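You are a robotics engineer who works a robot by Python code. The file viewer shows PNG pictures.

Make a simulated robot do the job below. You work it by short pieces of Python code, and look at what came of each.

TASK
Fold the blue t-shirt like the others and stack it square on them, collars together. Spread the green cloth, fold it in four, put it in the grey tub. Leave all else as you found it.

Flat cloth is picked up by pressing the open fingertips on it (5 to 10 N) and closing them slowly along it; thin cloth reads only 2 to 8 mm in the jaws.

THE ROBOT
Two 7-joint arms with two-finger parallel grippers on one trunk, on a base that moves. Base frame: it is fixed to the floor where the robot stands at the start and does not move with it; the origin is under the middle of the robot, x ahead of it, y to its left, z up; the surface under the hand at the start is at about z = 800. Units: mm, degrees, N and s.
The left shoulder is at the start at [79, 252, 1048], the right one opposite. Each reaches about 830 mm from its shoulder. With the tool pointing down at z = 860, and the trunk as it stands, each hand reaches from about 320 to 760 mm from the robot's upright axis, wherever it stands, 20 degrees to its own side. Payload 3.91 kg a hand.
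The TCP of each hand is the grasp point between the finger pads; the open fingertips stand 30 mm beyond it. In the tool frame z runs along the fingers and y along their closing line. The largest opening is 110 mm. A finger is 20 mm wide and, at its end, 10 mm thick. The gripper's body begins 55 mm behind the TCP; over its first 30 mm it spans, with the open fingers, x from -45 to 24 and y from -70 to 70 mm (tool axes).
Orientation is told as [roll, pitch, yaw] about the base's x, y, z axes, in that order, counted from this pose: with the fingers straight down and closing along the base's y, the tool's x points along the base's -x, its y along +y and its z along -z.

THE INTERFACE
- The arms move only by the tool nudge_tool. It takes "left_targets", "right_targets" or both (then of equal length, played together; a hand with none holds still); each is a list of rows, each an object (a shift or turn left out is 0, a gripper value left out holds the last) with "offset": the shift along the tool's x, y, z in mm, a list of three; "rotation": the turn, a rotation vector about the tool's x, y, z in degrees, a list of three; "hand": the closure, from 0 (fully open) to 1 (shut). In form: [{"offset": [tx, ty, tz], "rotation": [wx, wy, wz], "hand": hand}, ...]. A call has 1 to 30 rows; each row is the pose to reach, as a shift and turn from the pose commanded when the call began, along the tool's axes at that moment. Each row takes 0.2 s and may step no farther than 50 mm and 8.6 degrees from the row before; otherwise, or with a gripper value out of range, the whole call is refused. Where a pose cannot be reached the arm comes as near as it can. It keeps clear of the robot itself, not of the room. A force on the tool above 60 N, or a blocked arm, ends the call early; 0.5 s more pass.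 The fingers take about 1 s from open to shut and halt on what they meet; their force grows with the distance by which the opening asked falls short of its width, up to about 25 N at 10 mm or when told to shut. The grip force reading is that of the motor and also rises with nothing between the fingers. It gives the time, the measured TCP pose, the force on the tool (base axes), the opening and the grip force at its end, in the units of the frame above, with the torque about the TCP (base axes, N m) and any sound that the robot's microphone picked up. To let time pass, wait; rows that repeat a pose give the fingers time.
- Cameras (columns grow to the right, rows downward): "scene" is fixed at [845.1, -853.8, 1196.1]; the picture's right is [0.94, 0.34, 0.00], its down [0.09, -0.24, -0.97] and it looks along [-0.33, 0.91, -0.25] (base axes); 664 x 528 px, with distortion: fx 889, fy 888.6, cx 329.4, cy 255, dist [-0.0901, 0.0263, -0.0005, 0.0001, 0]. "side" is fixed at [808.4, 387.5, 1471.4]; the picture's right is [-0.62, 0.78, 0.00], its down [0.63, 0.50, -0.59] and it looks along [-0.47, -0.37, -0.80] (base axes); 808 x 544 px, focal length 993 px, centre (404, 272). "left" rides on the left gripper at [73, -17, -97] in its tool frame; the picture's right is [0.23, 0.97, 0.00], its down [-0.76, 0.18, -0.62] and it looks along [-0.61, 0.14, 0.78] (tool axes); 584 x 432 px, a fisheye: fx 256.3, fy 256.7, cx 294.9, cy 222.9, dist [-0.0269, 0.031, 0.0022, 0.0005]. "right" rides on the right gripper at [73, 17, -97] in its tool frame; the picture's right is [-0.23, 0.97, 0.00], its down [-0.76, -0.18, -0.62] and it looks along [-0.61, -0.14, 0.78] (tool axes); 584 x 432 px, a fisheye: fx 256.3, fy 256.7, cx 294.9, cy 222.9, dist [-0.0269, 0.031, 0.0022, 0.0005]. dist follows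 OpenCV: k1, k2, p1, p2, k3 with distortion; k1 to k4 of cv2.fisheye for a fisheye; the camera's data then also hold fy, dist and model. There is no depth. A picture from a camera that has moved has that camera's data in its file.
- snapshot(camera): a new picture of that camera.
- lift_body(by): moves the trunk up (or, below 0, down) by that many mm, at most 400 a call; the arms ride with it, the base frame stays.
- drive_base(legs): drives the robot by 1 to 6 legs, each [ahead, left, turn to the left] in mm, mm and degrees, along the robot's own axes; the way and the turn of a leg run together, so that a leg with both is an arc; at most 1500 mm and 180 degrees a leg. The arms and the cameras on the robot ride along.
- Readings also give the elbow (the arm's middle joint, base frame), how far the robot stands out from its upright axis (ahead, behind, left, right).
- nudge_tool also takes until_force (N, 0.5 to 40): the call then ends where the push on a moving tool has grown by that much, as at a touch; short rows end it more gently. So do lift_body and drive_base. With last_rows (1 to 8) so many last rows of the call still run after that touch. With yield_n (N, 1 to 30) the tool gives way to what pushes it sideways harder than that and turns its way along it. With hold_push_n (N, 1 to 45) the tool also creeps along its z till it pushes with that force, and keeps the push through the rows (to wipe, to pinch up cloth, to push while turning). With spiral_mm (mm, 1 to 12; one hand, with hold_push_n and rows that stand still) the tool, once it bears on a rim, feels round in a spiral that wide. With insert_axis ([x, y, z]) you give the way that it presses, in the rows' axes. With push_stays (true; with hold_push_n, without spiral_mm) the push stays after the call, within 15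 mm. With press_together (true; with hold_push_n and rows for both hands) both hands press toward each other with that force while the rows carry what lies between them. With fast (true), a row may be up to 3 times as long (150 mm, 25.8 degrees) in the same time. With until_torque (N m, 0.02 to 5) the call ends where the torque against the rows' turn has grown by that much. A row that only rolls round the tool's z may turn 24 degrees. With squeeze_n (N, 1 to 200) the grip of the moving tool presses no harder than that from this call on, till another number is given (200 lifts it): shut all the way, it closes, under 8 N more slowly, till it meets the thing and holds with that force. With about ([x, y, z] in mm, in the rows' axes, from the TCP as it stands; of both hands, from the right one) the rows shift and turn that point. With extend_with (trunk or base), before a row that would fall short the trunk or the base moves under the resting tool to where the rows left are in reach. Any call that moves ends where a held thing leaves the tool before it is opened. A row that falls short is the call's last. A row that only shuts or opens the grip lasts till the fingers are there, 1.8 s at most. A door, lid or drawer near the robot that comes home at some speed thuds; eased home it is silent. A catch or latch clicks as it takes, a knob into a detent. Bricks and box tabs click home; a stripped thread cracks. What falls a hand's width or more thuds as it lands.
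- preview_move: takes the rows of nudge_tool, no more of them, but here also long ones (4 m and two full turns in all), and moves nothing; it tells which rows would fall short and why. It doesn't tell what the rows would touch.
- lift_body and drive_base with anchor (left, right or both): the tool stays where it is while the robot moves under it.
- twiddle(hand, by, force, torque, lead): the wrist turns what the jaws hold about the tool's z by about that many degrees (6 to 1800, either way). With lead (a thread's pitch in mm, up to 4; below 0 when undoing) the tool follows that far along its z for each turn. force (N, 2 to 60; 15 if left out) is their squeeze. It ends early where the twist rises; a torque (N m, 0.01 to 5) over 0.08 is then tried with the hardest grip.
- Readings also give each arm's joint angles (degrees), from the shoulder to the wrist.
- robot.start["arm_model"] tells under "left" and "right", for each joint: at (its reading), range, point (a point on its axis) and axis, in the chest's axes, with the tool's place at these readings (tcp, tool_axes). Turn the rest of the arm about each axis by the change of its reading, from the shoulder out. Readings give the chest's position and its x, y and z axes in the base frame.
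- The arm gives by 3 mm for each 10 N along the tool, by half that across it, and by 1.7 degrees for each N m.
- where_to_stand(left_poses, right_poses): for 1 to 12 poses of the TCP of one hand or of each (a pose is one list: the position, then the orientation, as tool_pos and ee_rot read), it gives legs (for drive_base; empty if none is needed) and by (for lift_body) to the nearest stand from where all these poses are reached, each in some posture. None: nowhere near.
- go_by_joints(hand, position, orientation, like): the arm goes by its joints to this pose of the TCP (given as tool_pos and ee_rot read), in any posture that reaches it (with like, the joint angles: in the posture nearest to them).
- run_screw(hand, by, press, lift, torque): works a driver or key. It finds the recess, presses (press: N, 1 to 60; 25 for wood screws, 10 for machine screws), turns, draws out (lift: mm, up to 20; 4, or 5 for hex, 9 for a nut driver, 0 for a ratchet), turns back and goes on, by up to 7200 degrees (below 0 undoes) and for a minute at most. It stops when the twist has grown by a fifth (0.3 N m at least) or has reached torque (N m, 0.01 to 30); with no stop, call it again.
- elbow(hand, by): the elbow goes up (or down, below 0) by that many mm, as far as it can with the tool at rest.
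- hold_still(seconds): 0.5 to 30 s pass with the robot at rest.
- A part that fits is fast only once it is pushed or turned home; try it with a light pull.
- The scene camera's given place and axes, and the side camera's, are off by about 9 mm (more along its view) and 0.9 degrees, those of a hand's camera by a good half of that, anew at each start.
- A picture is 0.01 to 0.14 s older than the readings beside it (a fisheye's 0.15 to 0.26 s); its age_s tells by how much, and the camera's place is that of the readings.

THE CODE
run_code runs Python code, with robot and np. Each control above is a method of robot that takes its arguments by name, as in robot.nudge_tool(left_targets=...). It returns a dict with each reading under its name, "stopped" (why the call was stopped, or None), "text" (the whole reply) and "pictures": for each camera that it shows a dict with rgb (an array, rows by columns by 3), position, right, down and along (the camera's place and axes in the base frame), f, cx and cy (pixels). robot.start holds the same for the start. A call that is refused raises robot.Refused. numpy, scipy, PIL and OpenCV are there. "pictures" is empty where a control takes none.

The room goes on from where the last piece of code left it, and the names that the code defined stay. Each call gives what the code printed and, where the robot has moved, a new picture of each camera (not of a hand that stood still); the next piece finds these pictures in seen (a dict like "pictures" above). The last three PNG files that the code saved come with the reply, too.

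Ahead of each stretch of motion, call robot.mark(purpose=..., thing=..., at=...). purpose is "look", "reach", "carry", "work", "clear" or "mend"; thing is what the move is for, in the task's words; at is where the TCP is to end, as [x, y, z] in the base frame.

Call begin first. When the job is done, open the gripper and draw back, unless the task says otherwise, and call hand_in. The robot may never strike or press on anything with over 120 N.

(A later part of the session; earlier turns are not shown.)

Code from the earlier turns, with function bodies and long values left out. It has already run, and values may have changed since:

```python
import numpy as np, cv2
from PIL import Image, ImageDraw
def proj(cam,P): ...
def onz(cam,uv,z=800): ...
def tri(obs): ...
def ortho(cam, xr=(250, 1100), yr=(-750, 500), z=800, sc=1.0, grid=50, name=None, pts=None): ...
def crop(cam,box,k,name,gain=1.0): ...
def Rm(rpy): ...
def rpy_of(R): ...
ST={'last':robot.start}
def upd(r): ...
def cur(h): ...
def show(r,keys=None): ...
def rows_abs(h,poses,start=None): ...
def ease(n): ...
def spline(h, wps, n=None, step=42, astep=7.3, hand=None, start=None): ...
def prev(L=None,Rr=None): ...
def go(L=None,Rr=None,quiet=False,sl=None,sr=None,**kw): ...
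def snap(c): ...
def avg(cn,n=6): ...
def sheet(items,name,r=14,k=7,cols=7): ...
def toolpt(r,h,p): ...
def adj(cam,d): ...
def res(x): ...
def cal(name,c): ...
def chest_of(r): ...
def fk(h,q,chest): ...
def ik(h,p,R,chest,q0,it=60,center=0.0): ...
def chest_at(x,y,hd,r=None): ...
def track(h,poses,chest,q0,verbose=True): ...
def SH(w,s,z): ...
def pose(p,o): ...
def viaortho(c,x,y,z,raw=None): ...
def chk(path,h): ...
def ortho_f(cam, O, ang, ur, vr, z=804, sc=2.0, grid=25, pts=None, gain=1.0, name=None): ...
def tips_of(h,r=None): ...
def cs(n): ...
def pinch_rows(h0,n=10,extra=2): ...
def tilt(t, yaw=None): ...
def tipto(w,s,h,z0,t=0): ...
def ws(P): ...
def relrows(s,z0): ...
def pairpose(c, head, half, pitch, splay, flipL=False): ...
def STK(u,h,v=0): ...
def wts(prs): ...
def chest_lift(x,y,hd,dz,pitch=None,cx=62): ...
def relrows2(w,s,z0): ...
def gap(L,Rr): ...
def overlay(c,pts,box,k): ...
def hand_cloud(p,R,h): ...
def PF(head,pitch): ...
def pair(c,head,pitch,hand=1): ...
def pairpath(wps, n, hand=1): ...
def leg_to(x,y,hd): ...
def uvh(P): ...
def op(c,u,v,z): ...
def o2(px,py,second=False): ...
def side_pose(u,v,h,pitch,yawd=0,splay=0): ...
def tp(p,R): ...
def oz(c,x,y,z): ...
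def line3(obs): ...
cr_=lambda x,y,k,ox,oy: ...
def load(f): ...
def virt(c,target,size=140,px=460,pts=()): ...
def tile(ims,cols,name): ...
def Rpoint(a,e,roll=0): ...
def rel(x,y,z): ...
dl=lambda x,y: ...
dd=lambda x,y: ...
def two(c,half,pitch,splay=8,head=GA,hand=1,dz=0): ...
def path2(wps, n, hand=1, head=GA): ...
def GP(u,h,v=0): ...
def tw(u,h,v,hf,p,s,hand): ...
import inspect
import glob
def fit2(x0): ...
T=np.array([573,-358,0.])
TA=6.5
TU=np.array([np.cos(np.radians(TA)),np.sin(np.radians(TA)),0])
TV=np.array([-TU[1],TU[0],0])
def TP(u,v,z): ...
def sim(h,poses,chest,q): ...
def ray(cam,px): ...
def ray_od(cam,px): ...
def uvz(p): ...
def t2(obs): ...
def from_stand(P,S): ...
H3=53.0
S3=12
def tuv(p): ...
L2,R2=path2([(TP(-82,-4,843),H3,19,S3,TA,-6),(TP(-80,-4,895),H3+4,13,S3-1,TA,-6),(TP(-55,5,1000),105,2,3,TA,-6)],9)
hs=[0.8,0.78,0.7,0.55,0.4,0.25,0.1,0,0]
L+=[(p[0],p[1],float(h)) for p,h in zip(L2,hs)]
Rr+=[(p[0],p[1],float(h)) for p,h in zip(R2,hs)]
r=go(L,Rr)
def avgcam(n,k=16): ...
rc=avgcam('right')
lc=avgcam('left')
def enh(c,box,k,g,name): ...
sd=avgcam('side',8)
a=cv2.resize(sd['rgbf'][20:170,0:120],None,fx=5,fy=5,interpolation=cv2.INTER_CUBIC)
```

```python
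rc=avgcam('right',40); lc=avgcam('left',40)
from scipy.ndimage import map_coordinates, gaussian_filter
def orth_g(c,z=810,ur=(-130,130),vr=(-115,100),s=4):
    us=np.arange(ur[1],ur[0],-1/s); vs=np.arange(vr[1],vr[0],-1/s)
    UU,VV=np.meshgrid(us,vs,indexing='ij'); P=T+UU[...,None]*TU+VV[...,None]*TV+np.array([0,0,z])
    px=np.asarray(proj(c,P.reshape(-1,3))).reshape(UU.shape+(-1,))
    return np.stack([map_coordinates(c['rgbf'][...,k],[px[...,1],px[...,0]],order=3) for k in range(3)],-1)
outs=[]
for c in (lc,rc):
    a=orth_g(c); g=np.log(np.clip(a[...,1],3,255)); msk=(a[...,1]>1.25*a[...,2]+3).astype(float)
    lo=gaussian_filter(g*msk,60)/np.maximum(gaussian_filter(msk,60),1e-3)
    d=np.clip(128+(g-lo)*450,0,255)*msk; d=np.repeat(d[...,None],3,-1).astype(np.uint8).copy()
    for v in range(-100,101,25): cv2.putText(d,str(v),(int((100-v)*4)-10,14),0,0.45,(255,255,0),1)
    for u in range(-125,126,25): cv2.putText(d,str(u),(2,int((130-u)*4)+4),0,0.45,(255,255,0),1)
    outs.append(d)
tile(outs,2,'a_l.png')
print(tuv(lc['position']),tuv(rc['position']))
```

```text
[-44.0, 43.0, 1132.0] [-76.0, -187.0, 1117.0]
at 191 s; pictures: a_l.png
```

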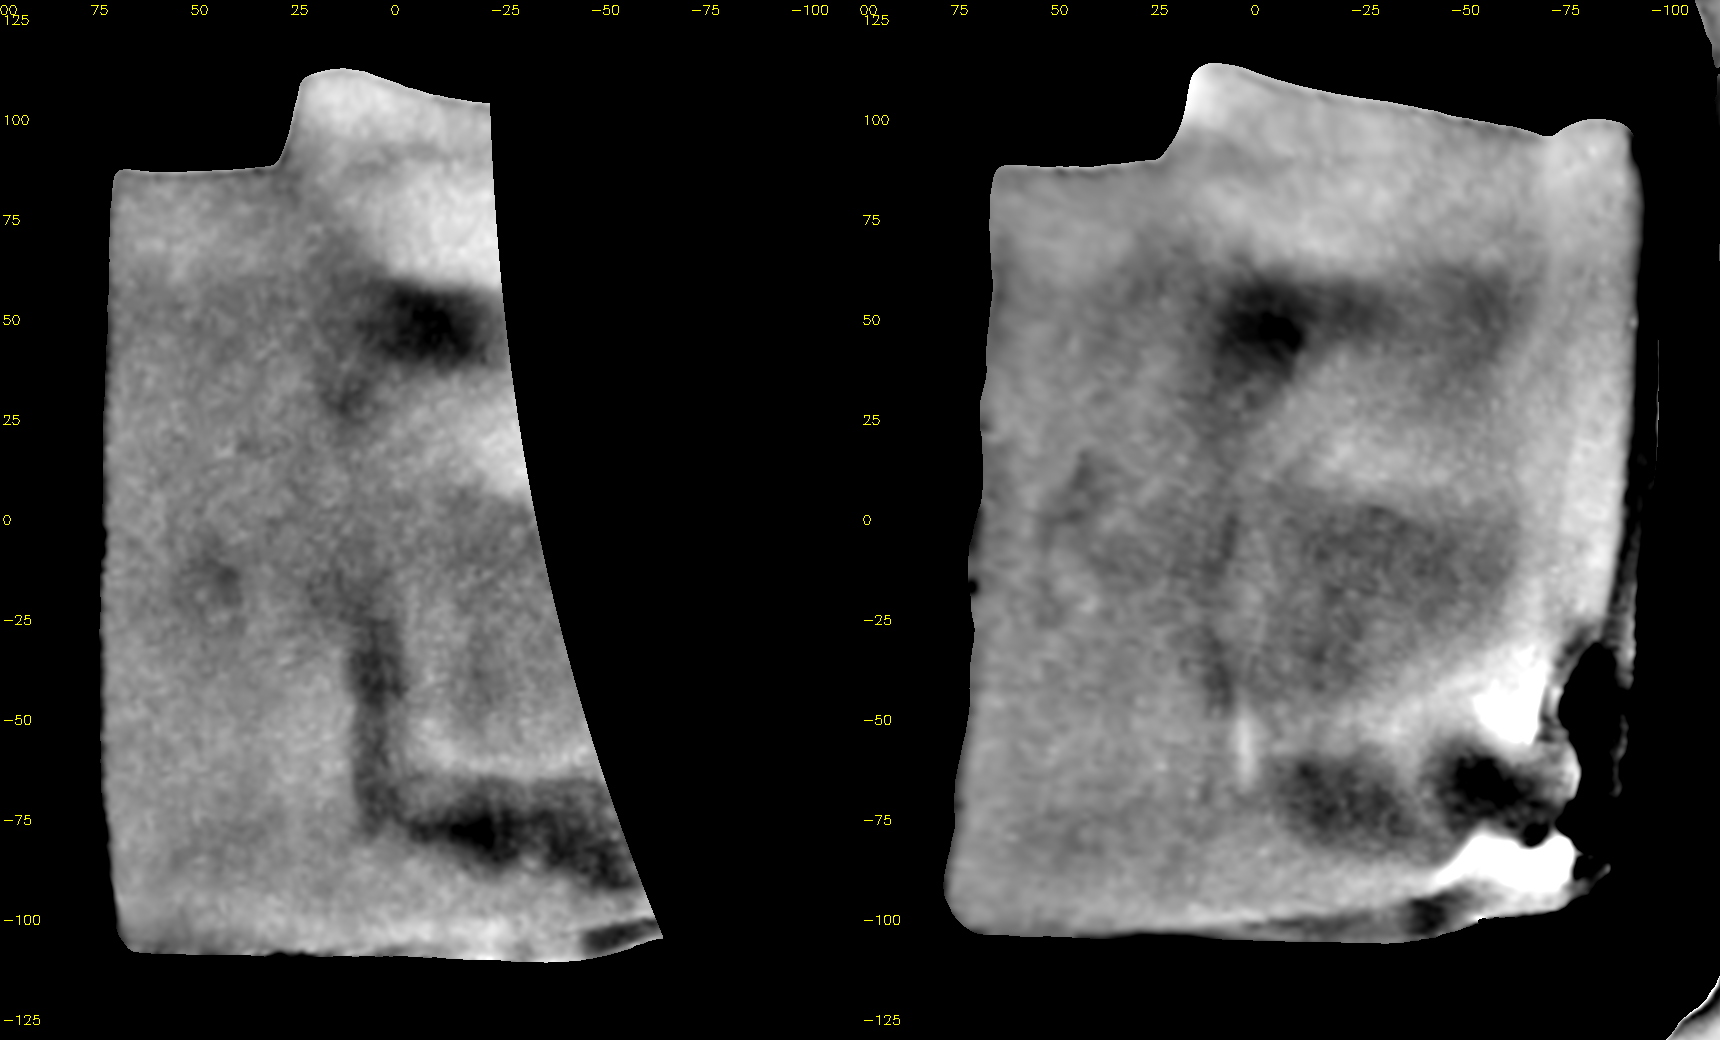

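```python
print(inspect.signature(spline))
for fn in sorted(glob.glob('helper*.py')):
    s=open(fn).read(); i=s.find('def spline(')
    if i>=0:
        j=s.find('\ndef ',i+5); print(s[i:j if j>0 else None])
r=ST['last']
goal=tp(TP(100,14,868),[0,0,TA+180]); mid=tp(TP(45,55,960),[0,0,TA+140])
L=spline('left',[mid,goal],n=16,hand=0.6)
Rr=spline('right',[tp(TP(-70,-185,1000),[0,0,TA+75])],n=16,hand=0)
chk(L,'left');chk(Rr,'right'); print(gap(L,Rr)); p=prev(L,Rr)
for h,pp in (('left',L),('right',Rr)):
    q,w,js,err,el=sim(h,pp,chest_of(r),r[h+'_joint angles']); print(h,q.round(),w,js,err,el[-1].round())
print([p[2] if len(p)>2 else None for p in L])
```

```text
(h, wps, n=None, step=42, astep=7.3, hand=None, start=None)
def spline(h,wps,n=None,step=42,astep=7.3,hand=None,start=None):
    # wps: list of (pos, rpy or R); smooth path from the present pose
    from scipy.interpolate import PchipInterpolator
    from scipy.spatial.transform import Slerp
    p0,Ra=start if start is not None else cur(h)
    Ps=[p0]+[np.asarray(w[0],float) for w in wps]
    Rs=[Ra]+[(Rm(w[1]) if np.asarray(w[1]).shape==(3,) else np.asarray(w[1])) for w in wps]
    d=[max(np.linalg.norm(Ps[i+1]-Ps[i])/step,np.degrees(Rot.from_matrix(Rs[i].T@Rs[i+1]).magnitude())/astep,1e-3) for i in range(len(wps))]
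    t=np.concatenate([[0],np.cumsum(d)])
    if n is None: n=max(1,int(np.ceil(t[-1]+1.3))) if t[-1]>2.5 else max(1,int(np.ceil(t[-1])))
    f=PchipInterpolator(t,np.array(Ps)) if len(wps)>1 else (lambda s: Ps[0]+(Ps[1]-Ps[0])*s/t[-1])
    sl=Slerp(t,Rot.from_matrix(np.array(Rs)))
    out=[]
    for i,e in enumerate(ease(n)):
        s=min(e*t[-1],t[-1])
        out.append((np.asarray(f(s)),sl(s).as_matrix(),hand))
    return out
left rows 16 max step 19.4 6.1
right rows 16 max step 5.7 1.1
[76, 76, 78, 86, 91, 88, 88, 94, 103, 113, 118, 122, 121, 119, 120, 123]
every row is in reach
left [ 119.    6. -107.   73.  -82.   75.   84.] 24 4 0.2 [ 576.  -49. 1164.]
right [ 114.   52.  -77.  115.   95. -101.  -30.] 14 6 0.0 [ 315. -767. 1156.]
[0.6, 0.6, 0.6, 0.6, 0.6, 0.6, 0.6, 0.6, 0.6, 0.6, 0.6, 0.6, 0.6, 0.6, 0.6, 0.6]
at 191 s; pictures: scene, side
```

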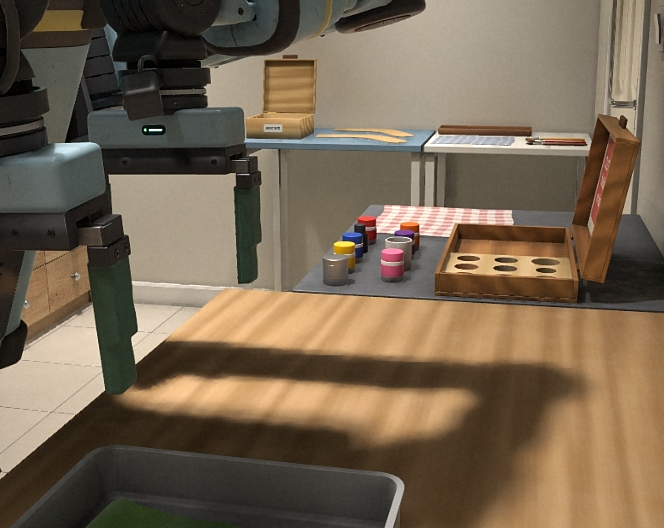

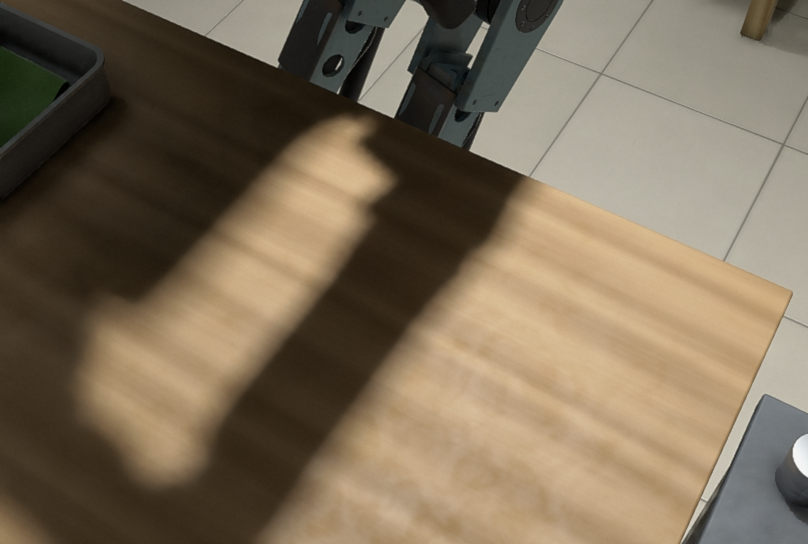

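```python
cr=cur('right'); g=gap(L,[cr]*len(L)); print(g)
hs=np.concatenate([np.linspace(0.06,0.6,10),[0.6]*6]); L=[(p[0],p[1],float(h)) for p,h in zip(L,hs)]
robot.mark(purpose='mend',thing='green cloth',at=[float(v) for v in L[-1][0]])
r=go(L,None) if min(g)>=40 else go(L,Rr)
lc=avgcam('left',20)
enh(lc,(130,0,460,330),3,1.8,'a_l.png')
```

```text
[73, 68, 65, 69, 65, 55, 53, 60, 63, 62, 62, 59, 50, 51, 52, 52]
t 194.4 stopped: None
  left [671.4, -332.3, 897.1] [-0.2, 0.1, -173.6] F [0.3, 0.5, 0.2] open 43.5 gf 0.0 J [118.0, 6.3, -106.7, 72.8, -82.3, 75.4, 83.5] el [576.1, -49.0, 1162.0]
  right [527.7, -465.5, 1023.8] [-2.2, -3.1, 96.6] F [0.2, 0.1, 0.0] open 109.5 gf 0.0 J [113.2, 42.2, -76.7, 117.6, 94.1, -97.4, -33.0] el [361.0, -733.1, 1151.1]
  base [135.9, -223.1, -12.0] chest [177.4, -230.5, 1162.3] trunk [-416.0, 98.0] out [640.0, 280.0, 340.0, 520.0]
at 194 s; pictures: scene, left, side, a_l.png
```

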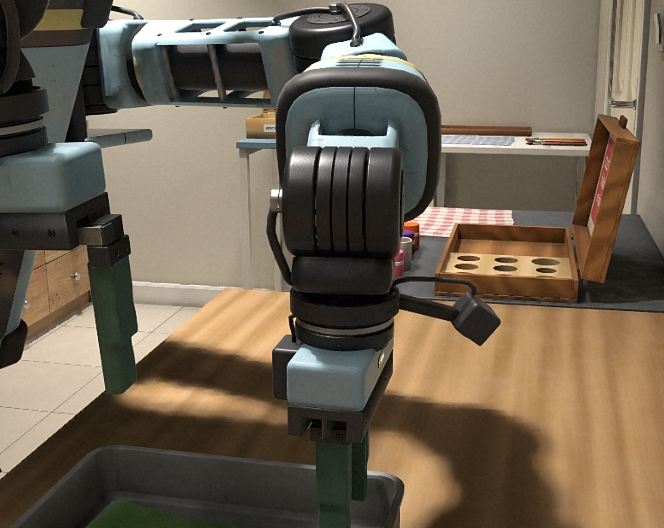

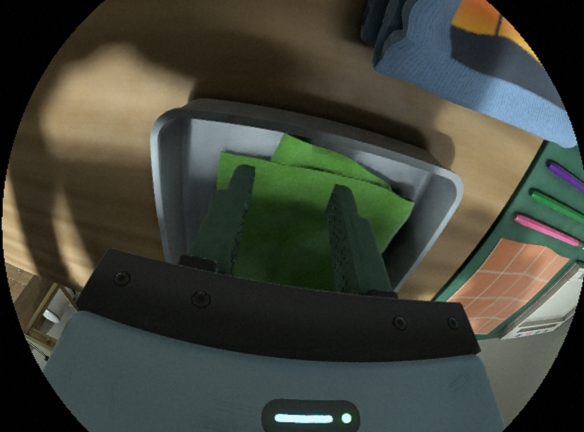

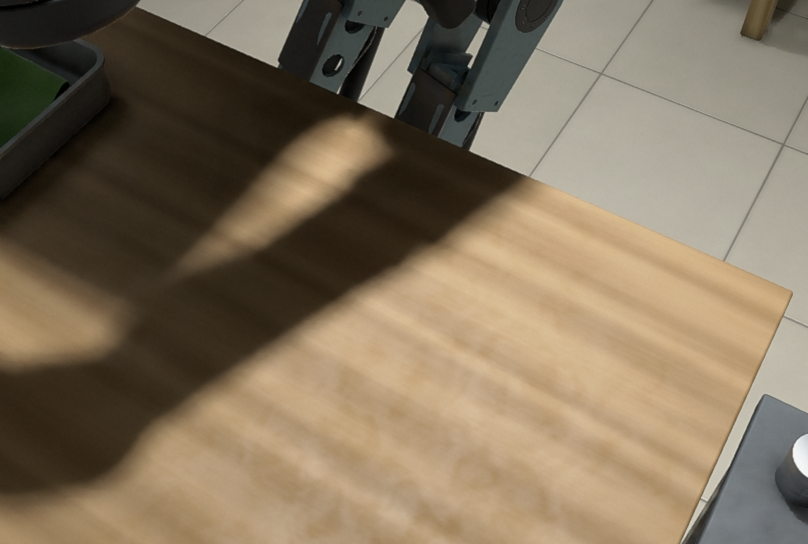

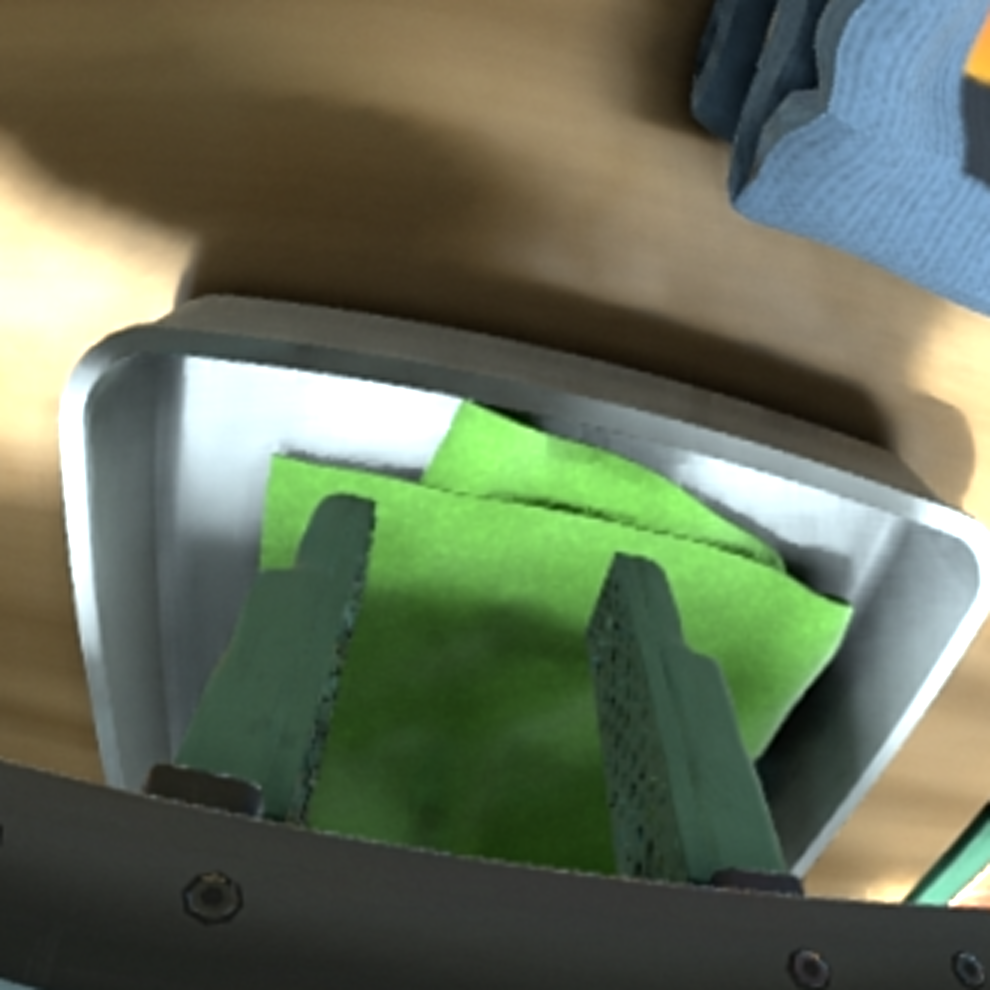

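```python
lc=avgcam('left',40)
enh(lc,(205,115,425,215),7,1.35,'a_l.png')
ortho_f(lc,T,TA,(20,140),(-120,110),z=807,sc=6.0,grid=20,gain=1.4,name='a_l2.png')
print(tuv(lc['position']))
```

```text
[174.0, 31.0, 995.0]
at 194 s; pictures: a_l.png, a_l2.png
```

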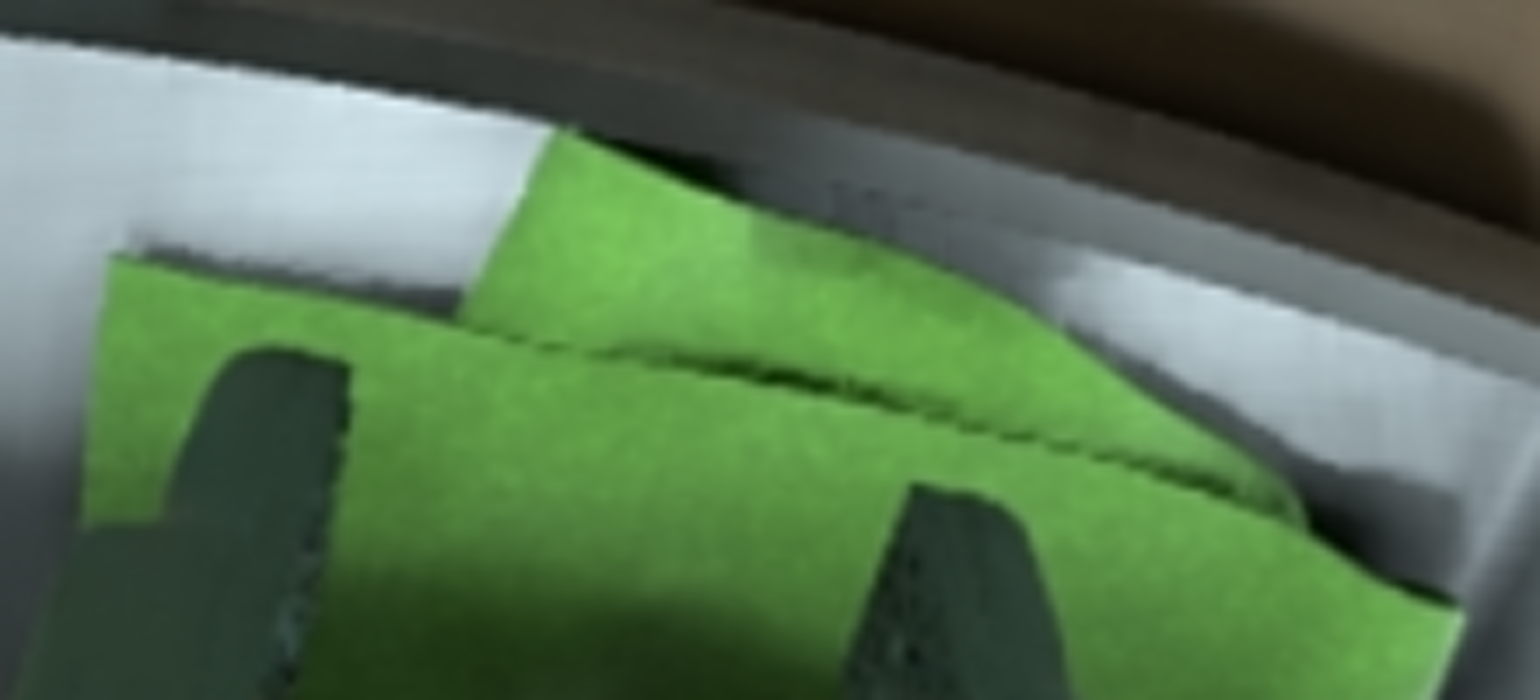

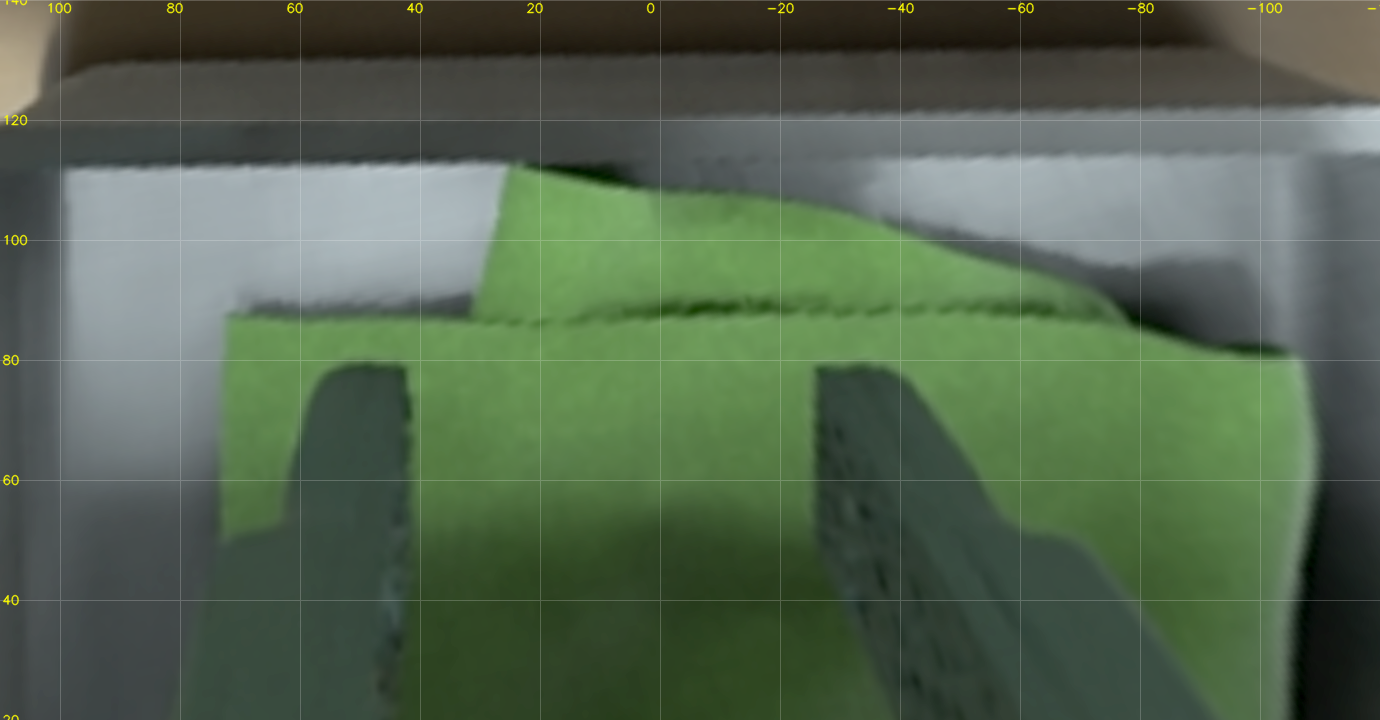

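```python
Rq=[0,0,TA+180]
L=spline('left',[tp(TP(103,14,816),Rq)],n=5,hand=1.0)
L=[(p[0],p[1],h) for p,h in zip(L,(0.75,0.9,1.0,1.0,1.0))]
robot.mark(purpose='mend',thing='green cloth',at=[float(v) for v in tp(TP(102,44,809),Rq)[0]])
r=go(L,None)
r=upd(robot.nudge_tool(left_targets=[{'hand':1.0}]*5,hold_push_n=3)); show(r)
print([tuv(p) for p in tips_of('left')])
lc=avgcam('left',8); enh(lc,(170,90,440,280),4,1.6,'a_l.png')
```

```text
t 195.9 stopped: None
  left [674.4, -332.2, 845.8] [-0.2, 0.1, -173.6] F [0.5, 0.6, 0.0] open 0.0 gf 19.7 J [113.0, 4.8, -108.8, 69.0, -85.2, 71.7, 82.2] el [572.9, -57.0, 1131.0]
  right [527.6, -465.6, 1023.8] [-2.2, -3.1, 96.6] F [0.2, 0.1, 0.1] open 109.5 gf 0.0 J [113.2, 42.2, -76.7, 117.6, 94.1, -97.4, -33.0] el [361.1, -733.9, 1151.0]
  base [135.9, -223.1, -12.0] chest [177.3, -230.5, 1162.3] trunk [-416.0, 98.0] out [640.0, 280.0, 330.0, 520.0]
t 197.3 stopped: None
  left [674.2, -332.3, 840.6] [-0.2, 0.1, -173.6] F [0.1, 0.3, 0.3] open 0.0 gf 20.0 J [112.4, 4.6, -109.0, 68.6, -85.5, 71.3, 82.1] el [573.0, -58.1, 1128.1]
  right [527.6, -465.6, 1023.7] [-2.2, -3.1, 96.6] F [0.3, 0.1, 0.0] open 109.5 gf 0.0 J [113.2, 42.2, -76.7, 117.6, 94.1, -97.4, -33.0] el [361.1, -733.9, 1151.0]
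  base [135.9, -223.1, -12.0] chest [177.4, -230.5, 1162.3] trunk [-416.0, 98.0] out [640.0, 280.0, 330.0, 520.0]
[[94.0, 14.0, 811.0], [94.0, 24.0, 811.0], [94.0, 14.0, 811.0], [93.0, 4.0, 811.0], [114.0, 14.0, 811.0], [114.0, 24.0, 811.0], [114.0, 14.0, 811.0], [113.0, 4.0, 811.0]]
at 197 s; pictures: scene, left, side, a_l.png
```

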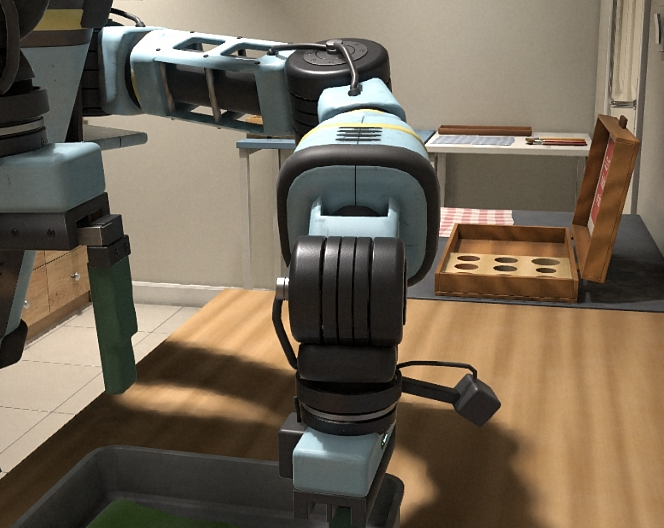

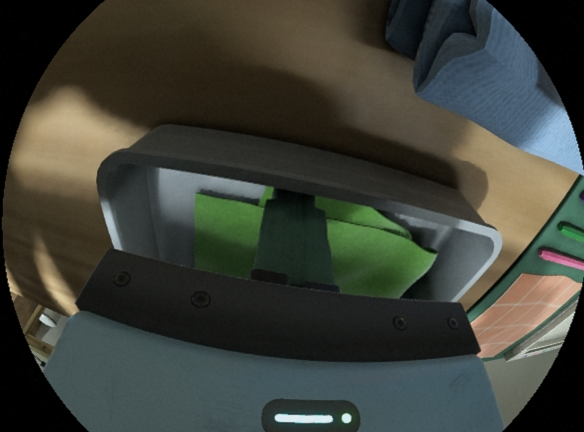

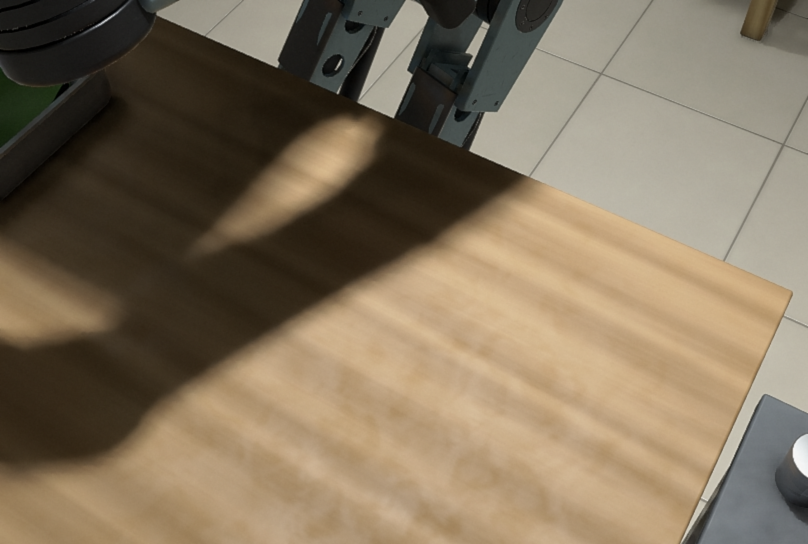

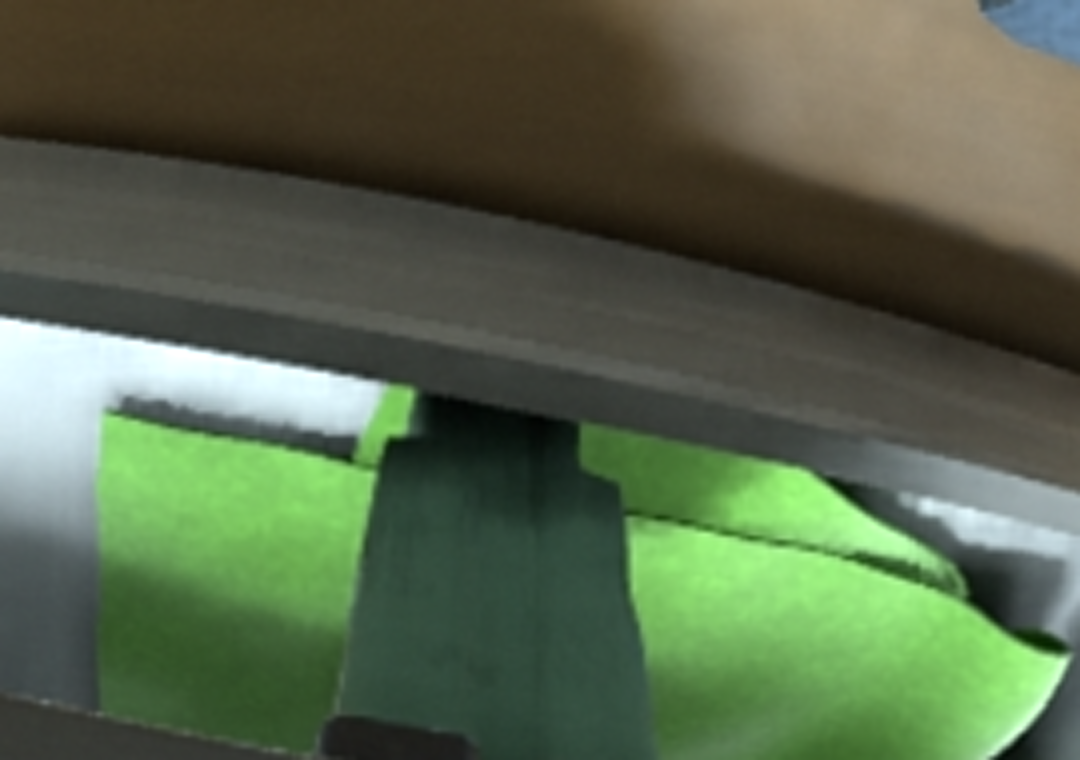

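```python
r=upd(robot.nudge_tool(left_targets=[{'offset':[0,0,z],'hand':1.0} for z in (1.5,3,4.5,6,7.5)],until_force=2)); show(r)
print(tuv(tips_of('left')[0]))
if r['left_ft_force'][2]>1.0 or r['stopped']:
    p0,R0=cur('left'); d=R0.T@(31*TV-1*TU)
    rows=[{'offset':[float(v) for v in d*s],'hand':1.0} for s in (0.08,0.22,0.4,0.6,0.78,0.92,1.0)]
    r=upd(robot.nudge_tool(left_targets=rows,hold_push_n=3)); show(r)
    print([tuv(p) for p in tips_of('left')])
lc=avgcam('left',8); enh(lc,(190,90,480,300),4,1.6,'a_l.png')
ortho_f(lc,T,TA,(20,140),(-120,110),z=807,sc=6.0,grid=20,gain=1.4,name='a_l2.png')
```

```text
t 198.6 stopped: stopped in row 4 (left hand): the force on the tool changed by as much as was asked; the commanded pose now lies on the row's line, as far along as the tool got
  left [674.0, -332.6, 837.7] [-0.2, 0.1, -173.6] F [0.4, 0.4, 0.9] open 0.0 gf 20.1 J [112.1, 4.5, -109.1, 68.4, -85.7, 71.1, 82.0] el [573.0, -59.2, 1125.9]
  right [527.5, -465.6, 1023.6] [-2.2, -3.1, 96.6] F [0.2, 0.1, 0.1] open 109.5 gf 0.0 J [113.2, 42.2, -76.7, 117.6, 94.1, -97.4, -33.0] el [361.1, -733.9, 1151.0]
  base [135.9, -223.1, -12.0] chest [177.3, -230.5, 1162.3] trunk [-416.0, 99.0] out [640.0, 280.0, 330.0, 520.0]
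[93.0, 14.0, 808.0]
t 200.4 stopped: None
  left [669.2, -302.1, 837.5] [-0.1, 0.1, -173.6] F [0.1, -0.5, 2.9] open 0.0 gf 19.0 J [113.1, 10.2, -109.9, 76.1, -87.1, 69.9, 84.1] el [577.9, -26.0, 1130.8]
  right [527.5, -465.7, 1023.7] [-2.2, -3.2, 96.6] F [0.3, 0.1, 0.1] open 109.5 gf 0.1 J [113.2, 42.2, -76.7, 117.6, 94.1, -97.4, -33.0] el [361.1, -733.9, 1151.0]
  base [135.9, -223.1, -12.0] chest [177.2, -230.6, 1162.3] trunk [-416.0, 99.0] out [630.0, 280.0, 360.0, 520.0]
[[112.0, 46.0, 808.0], [113.0, 36.0, 808.0], [112.0, 46.0, 808.0], [111.0, 56.0, 807.0], [92.0, 43.0, 807.0], [93.0, 34.0, 808.0], [92.0, 43.0, 807.0], [91.0, 53.0, 807.0]]
at 200 s; pictures: scene, left, side, a_l.png, a_l2.png
```

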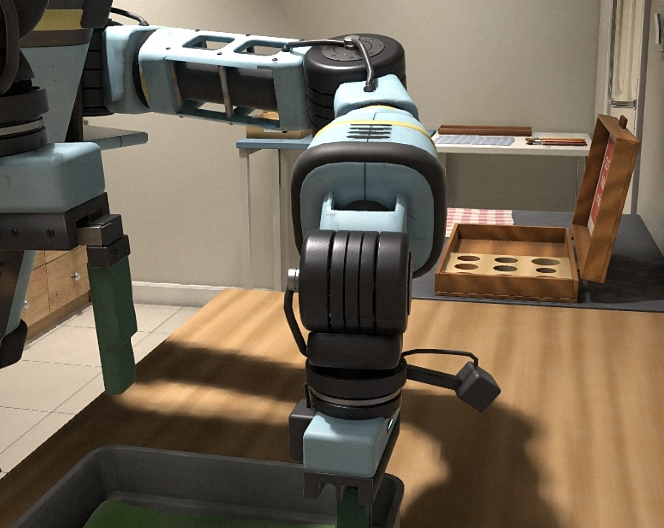

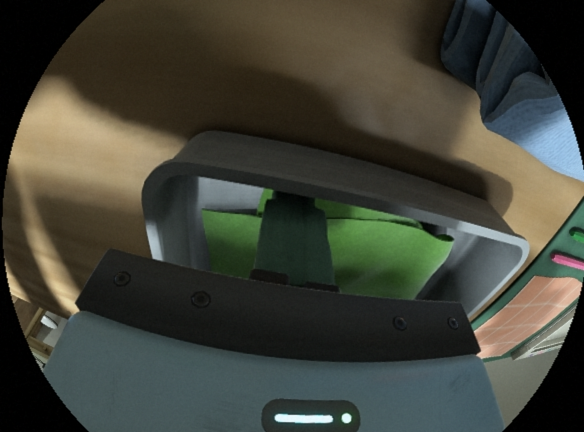

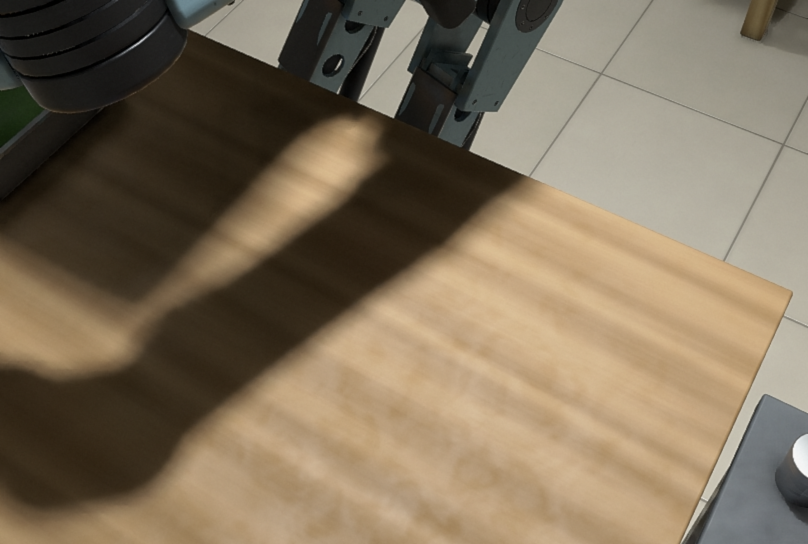

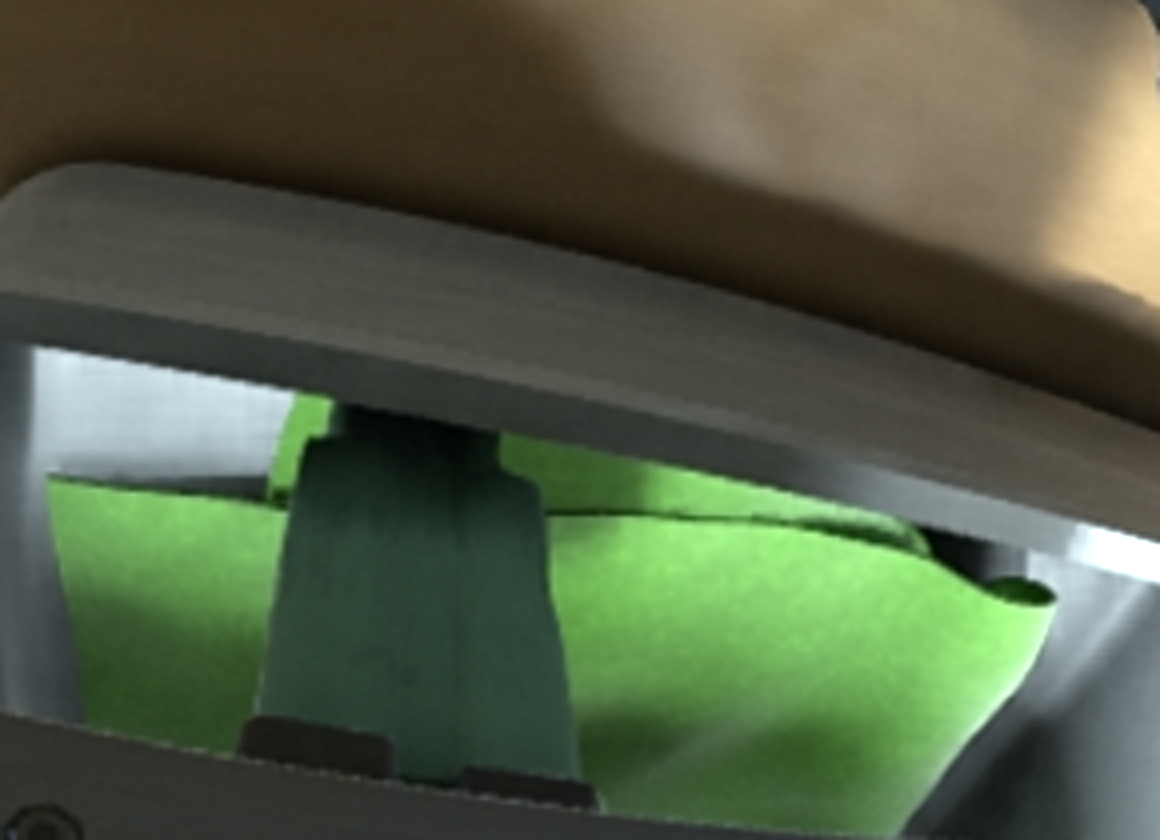

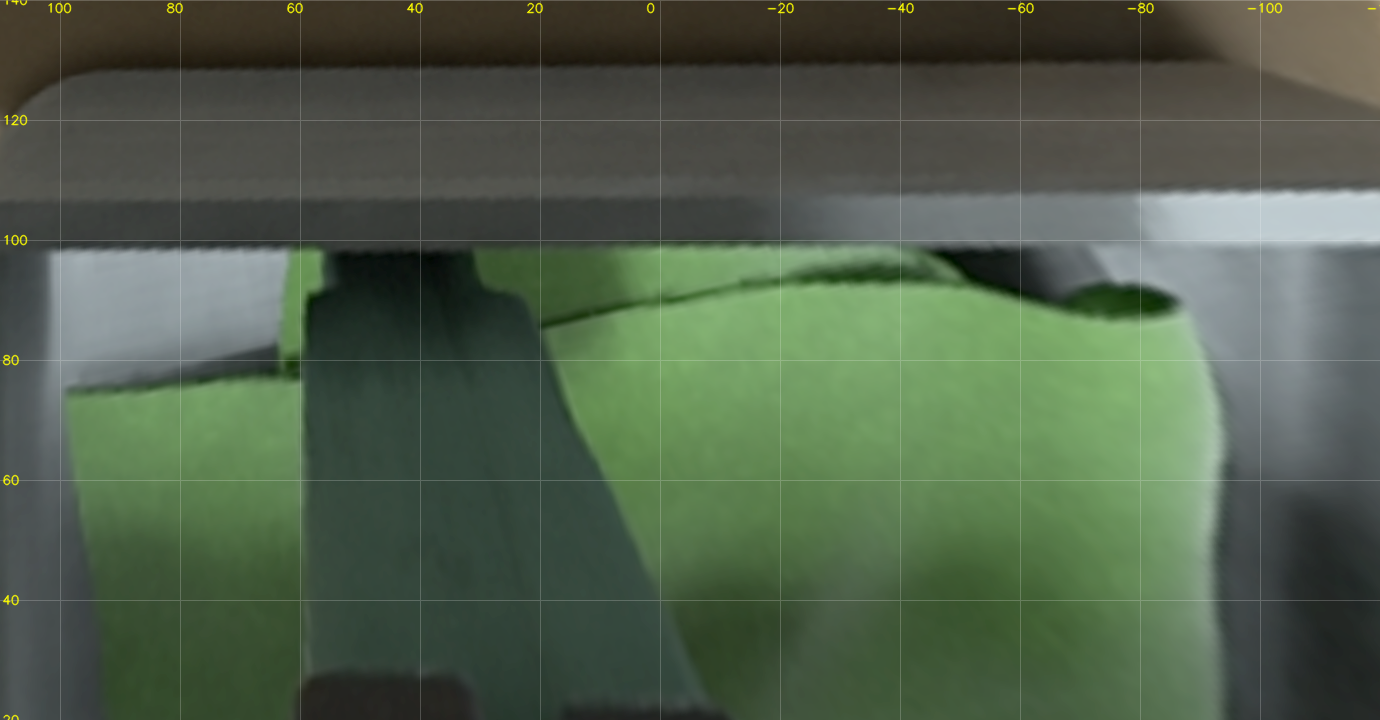

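```python
rc=avgcam('right',30)
ortho_f(rc,T,TA,(-150,150),(-140,140),z=810,sc=3.0,gain=2.0,name='a_r.png')
enh(rc,(165,95,385,265),5,2.6,'a_l.png')
sd=avgcam('side',6); sc_=avgcam('scene',6); enh(sc_,(60,440,420,528),3,2.0,'a_sc.png')
```

```text
at 200 s; pictures: a_r.png, a_l.png, a_sc.png
```

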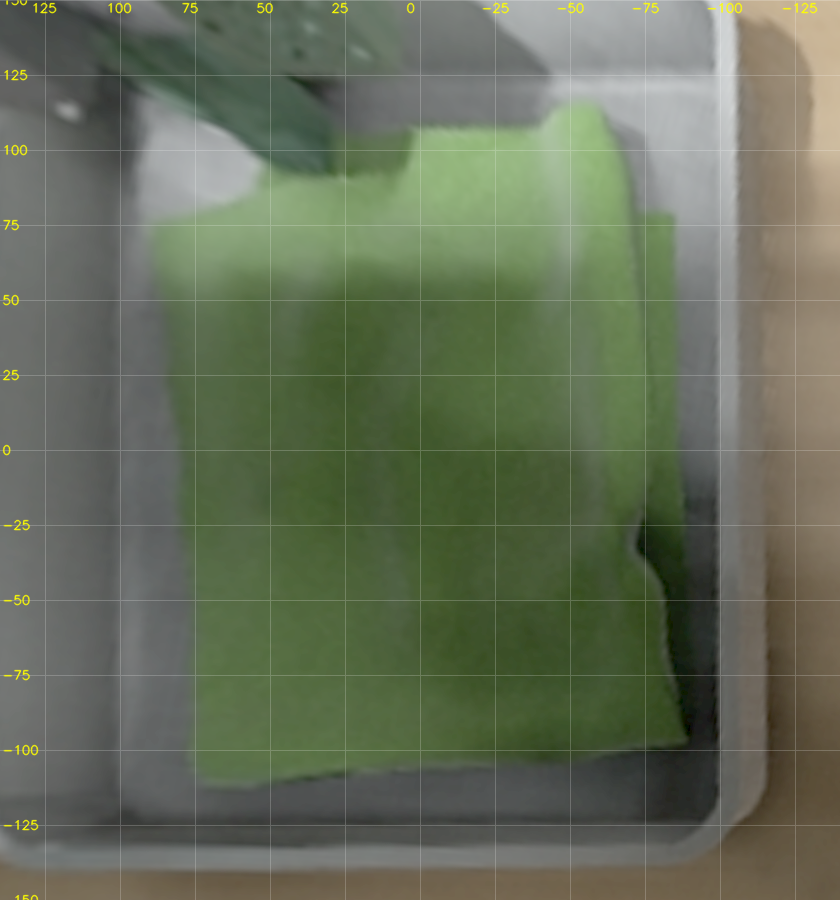

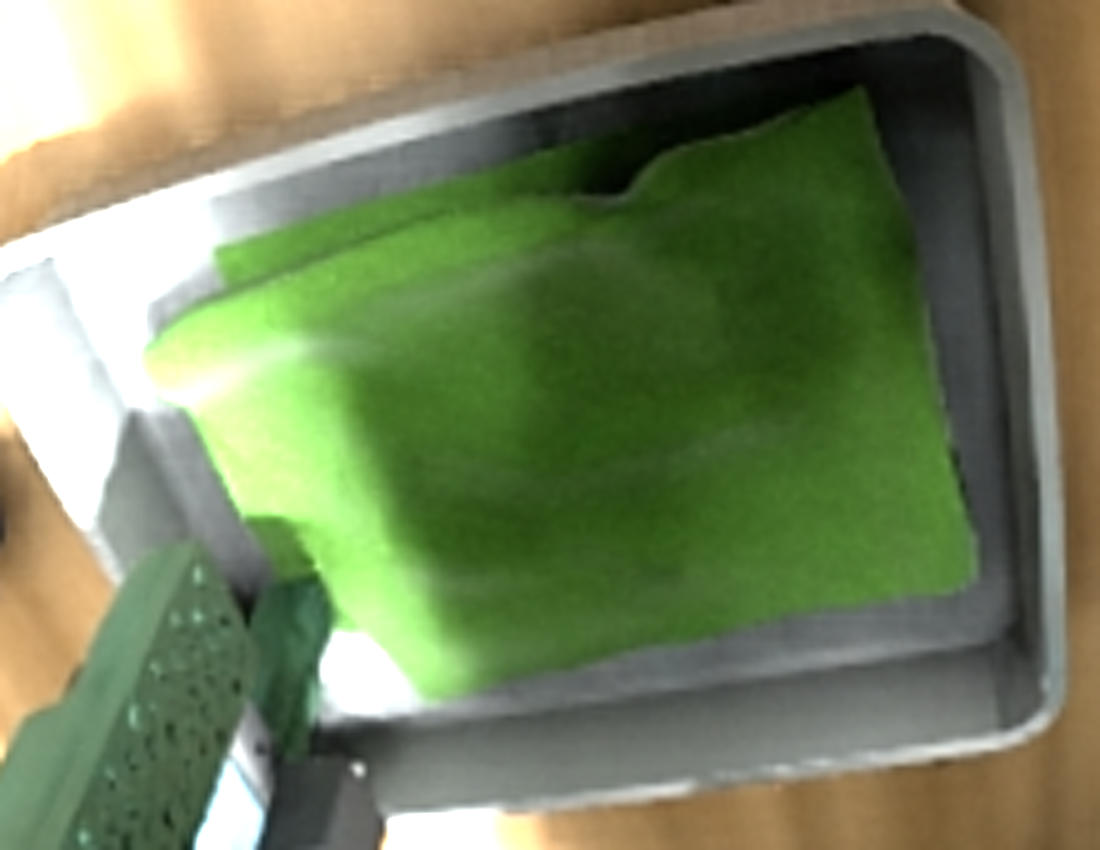

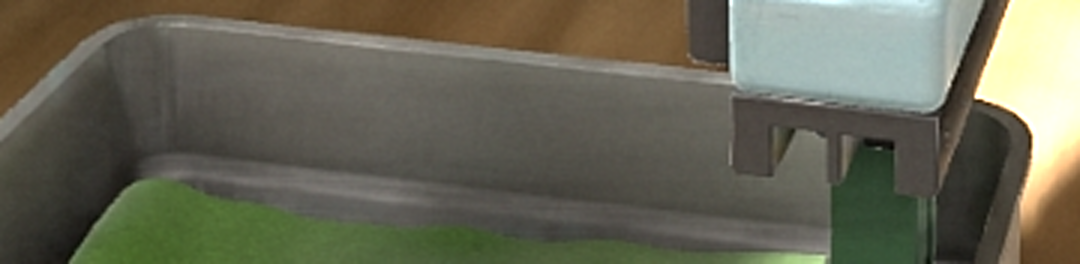

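```python
def RH(u,v,z,pt,sp): 
    p=two(TP(u,v,z),0,pt,sp,TA,1,0)[1]; return (p[0],p[1])
cl=cur('left')
for (u,v) in ((55,-25),(50,-30),(45,-30)):
    print((u,v),[(pt,sp,gap([cl],[RH(u,v,808,pt,sp)])[0]) for pt,sp in ((10,20),(15,15),(20,12),(25,12),(15,22))])
r=ST['last']
Rr=spline('right',[RH(30,-50,900,14,12),RH(50,-30,826,16,18)],n=11)
Rr=[(p[0],p[1],float(h)) for p,h in zip(Rr,np.clip(np.linspace(0.15,1.6,11),0,1))]
chk(Rr,'right'); print(gap([cl]*len(Rr),Rr)); p=prev(None,Rr+[RH(50,-30,806,16,18)+(1,),RH(50,-52,806,16,18)+(1,)])
print(sim('right',Rr,chest_of(r),r['right_joint angles'])[:4])
ps=RH(50,-52,803,16,18); c=hand_cloud(ps[0],ps[1],'right'); lo=c[(c-ps[0])@ps[1][:,2]<-54]; print(tuv(lo[lo[:,2].argmin()]))
```

```text
(55, -25) [(10, 20, 2), (15, 15, 2), (20, 12, 2), (25, 12, 2), (15, 22, 2)]
(50, -30) [(10, 20, 2), (15, 15, 1), (20, 12, 0), (25, 12, 2), (15, 22, 1)]
(45, -30) [(10, 20, 1), (15, 15, 1), (20, 12, 1), (25, 12, 2), (15, 22, 2)]
right rows 11 max step 22.8 2.4
[64, 52, 40, 33, 29, 17, 7, 4, 4, 2, 3]
every row is in reach
(array([ 95.65375205,  33.40605601, -86.44976604, 101.13577317,
        73.01931946, -62.253114  , 130.24780232]), 22, 6, np.float64(0.1))
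[-33.0, -110.0, 853.0]
at 200 s; pictures: scene, side
```

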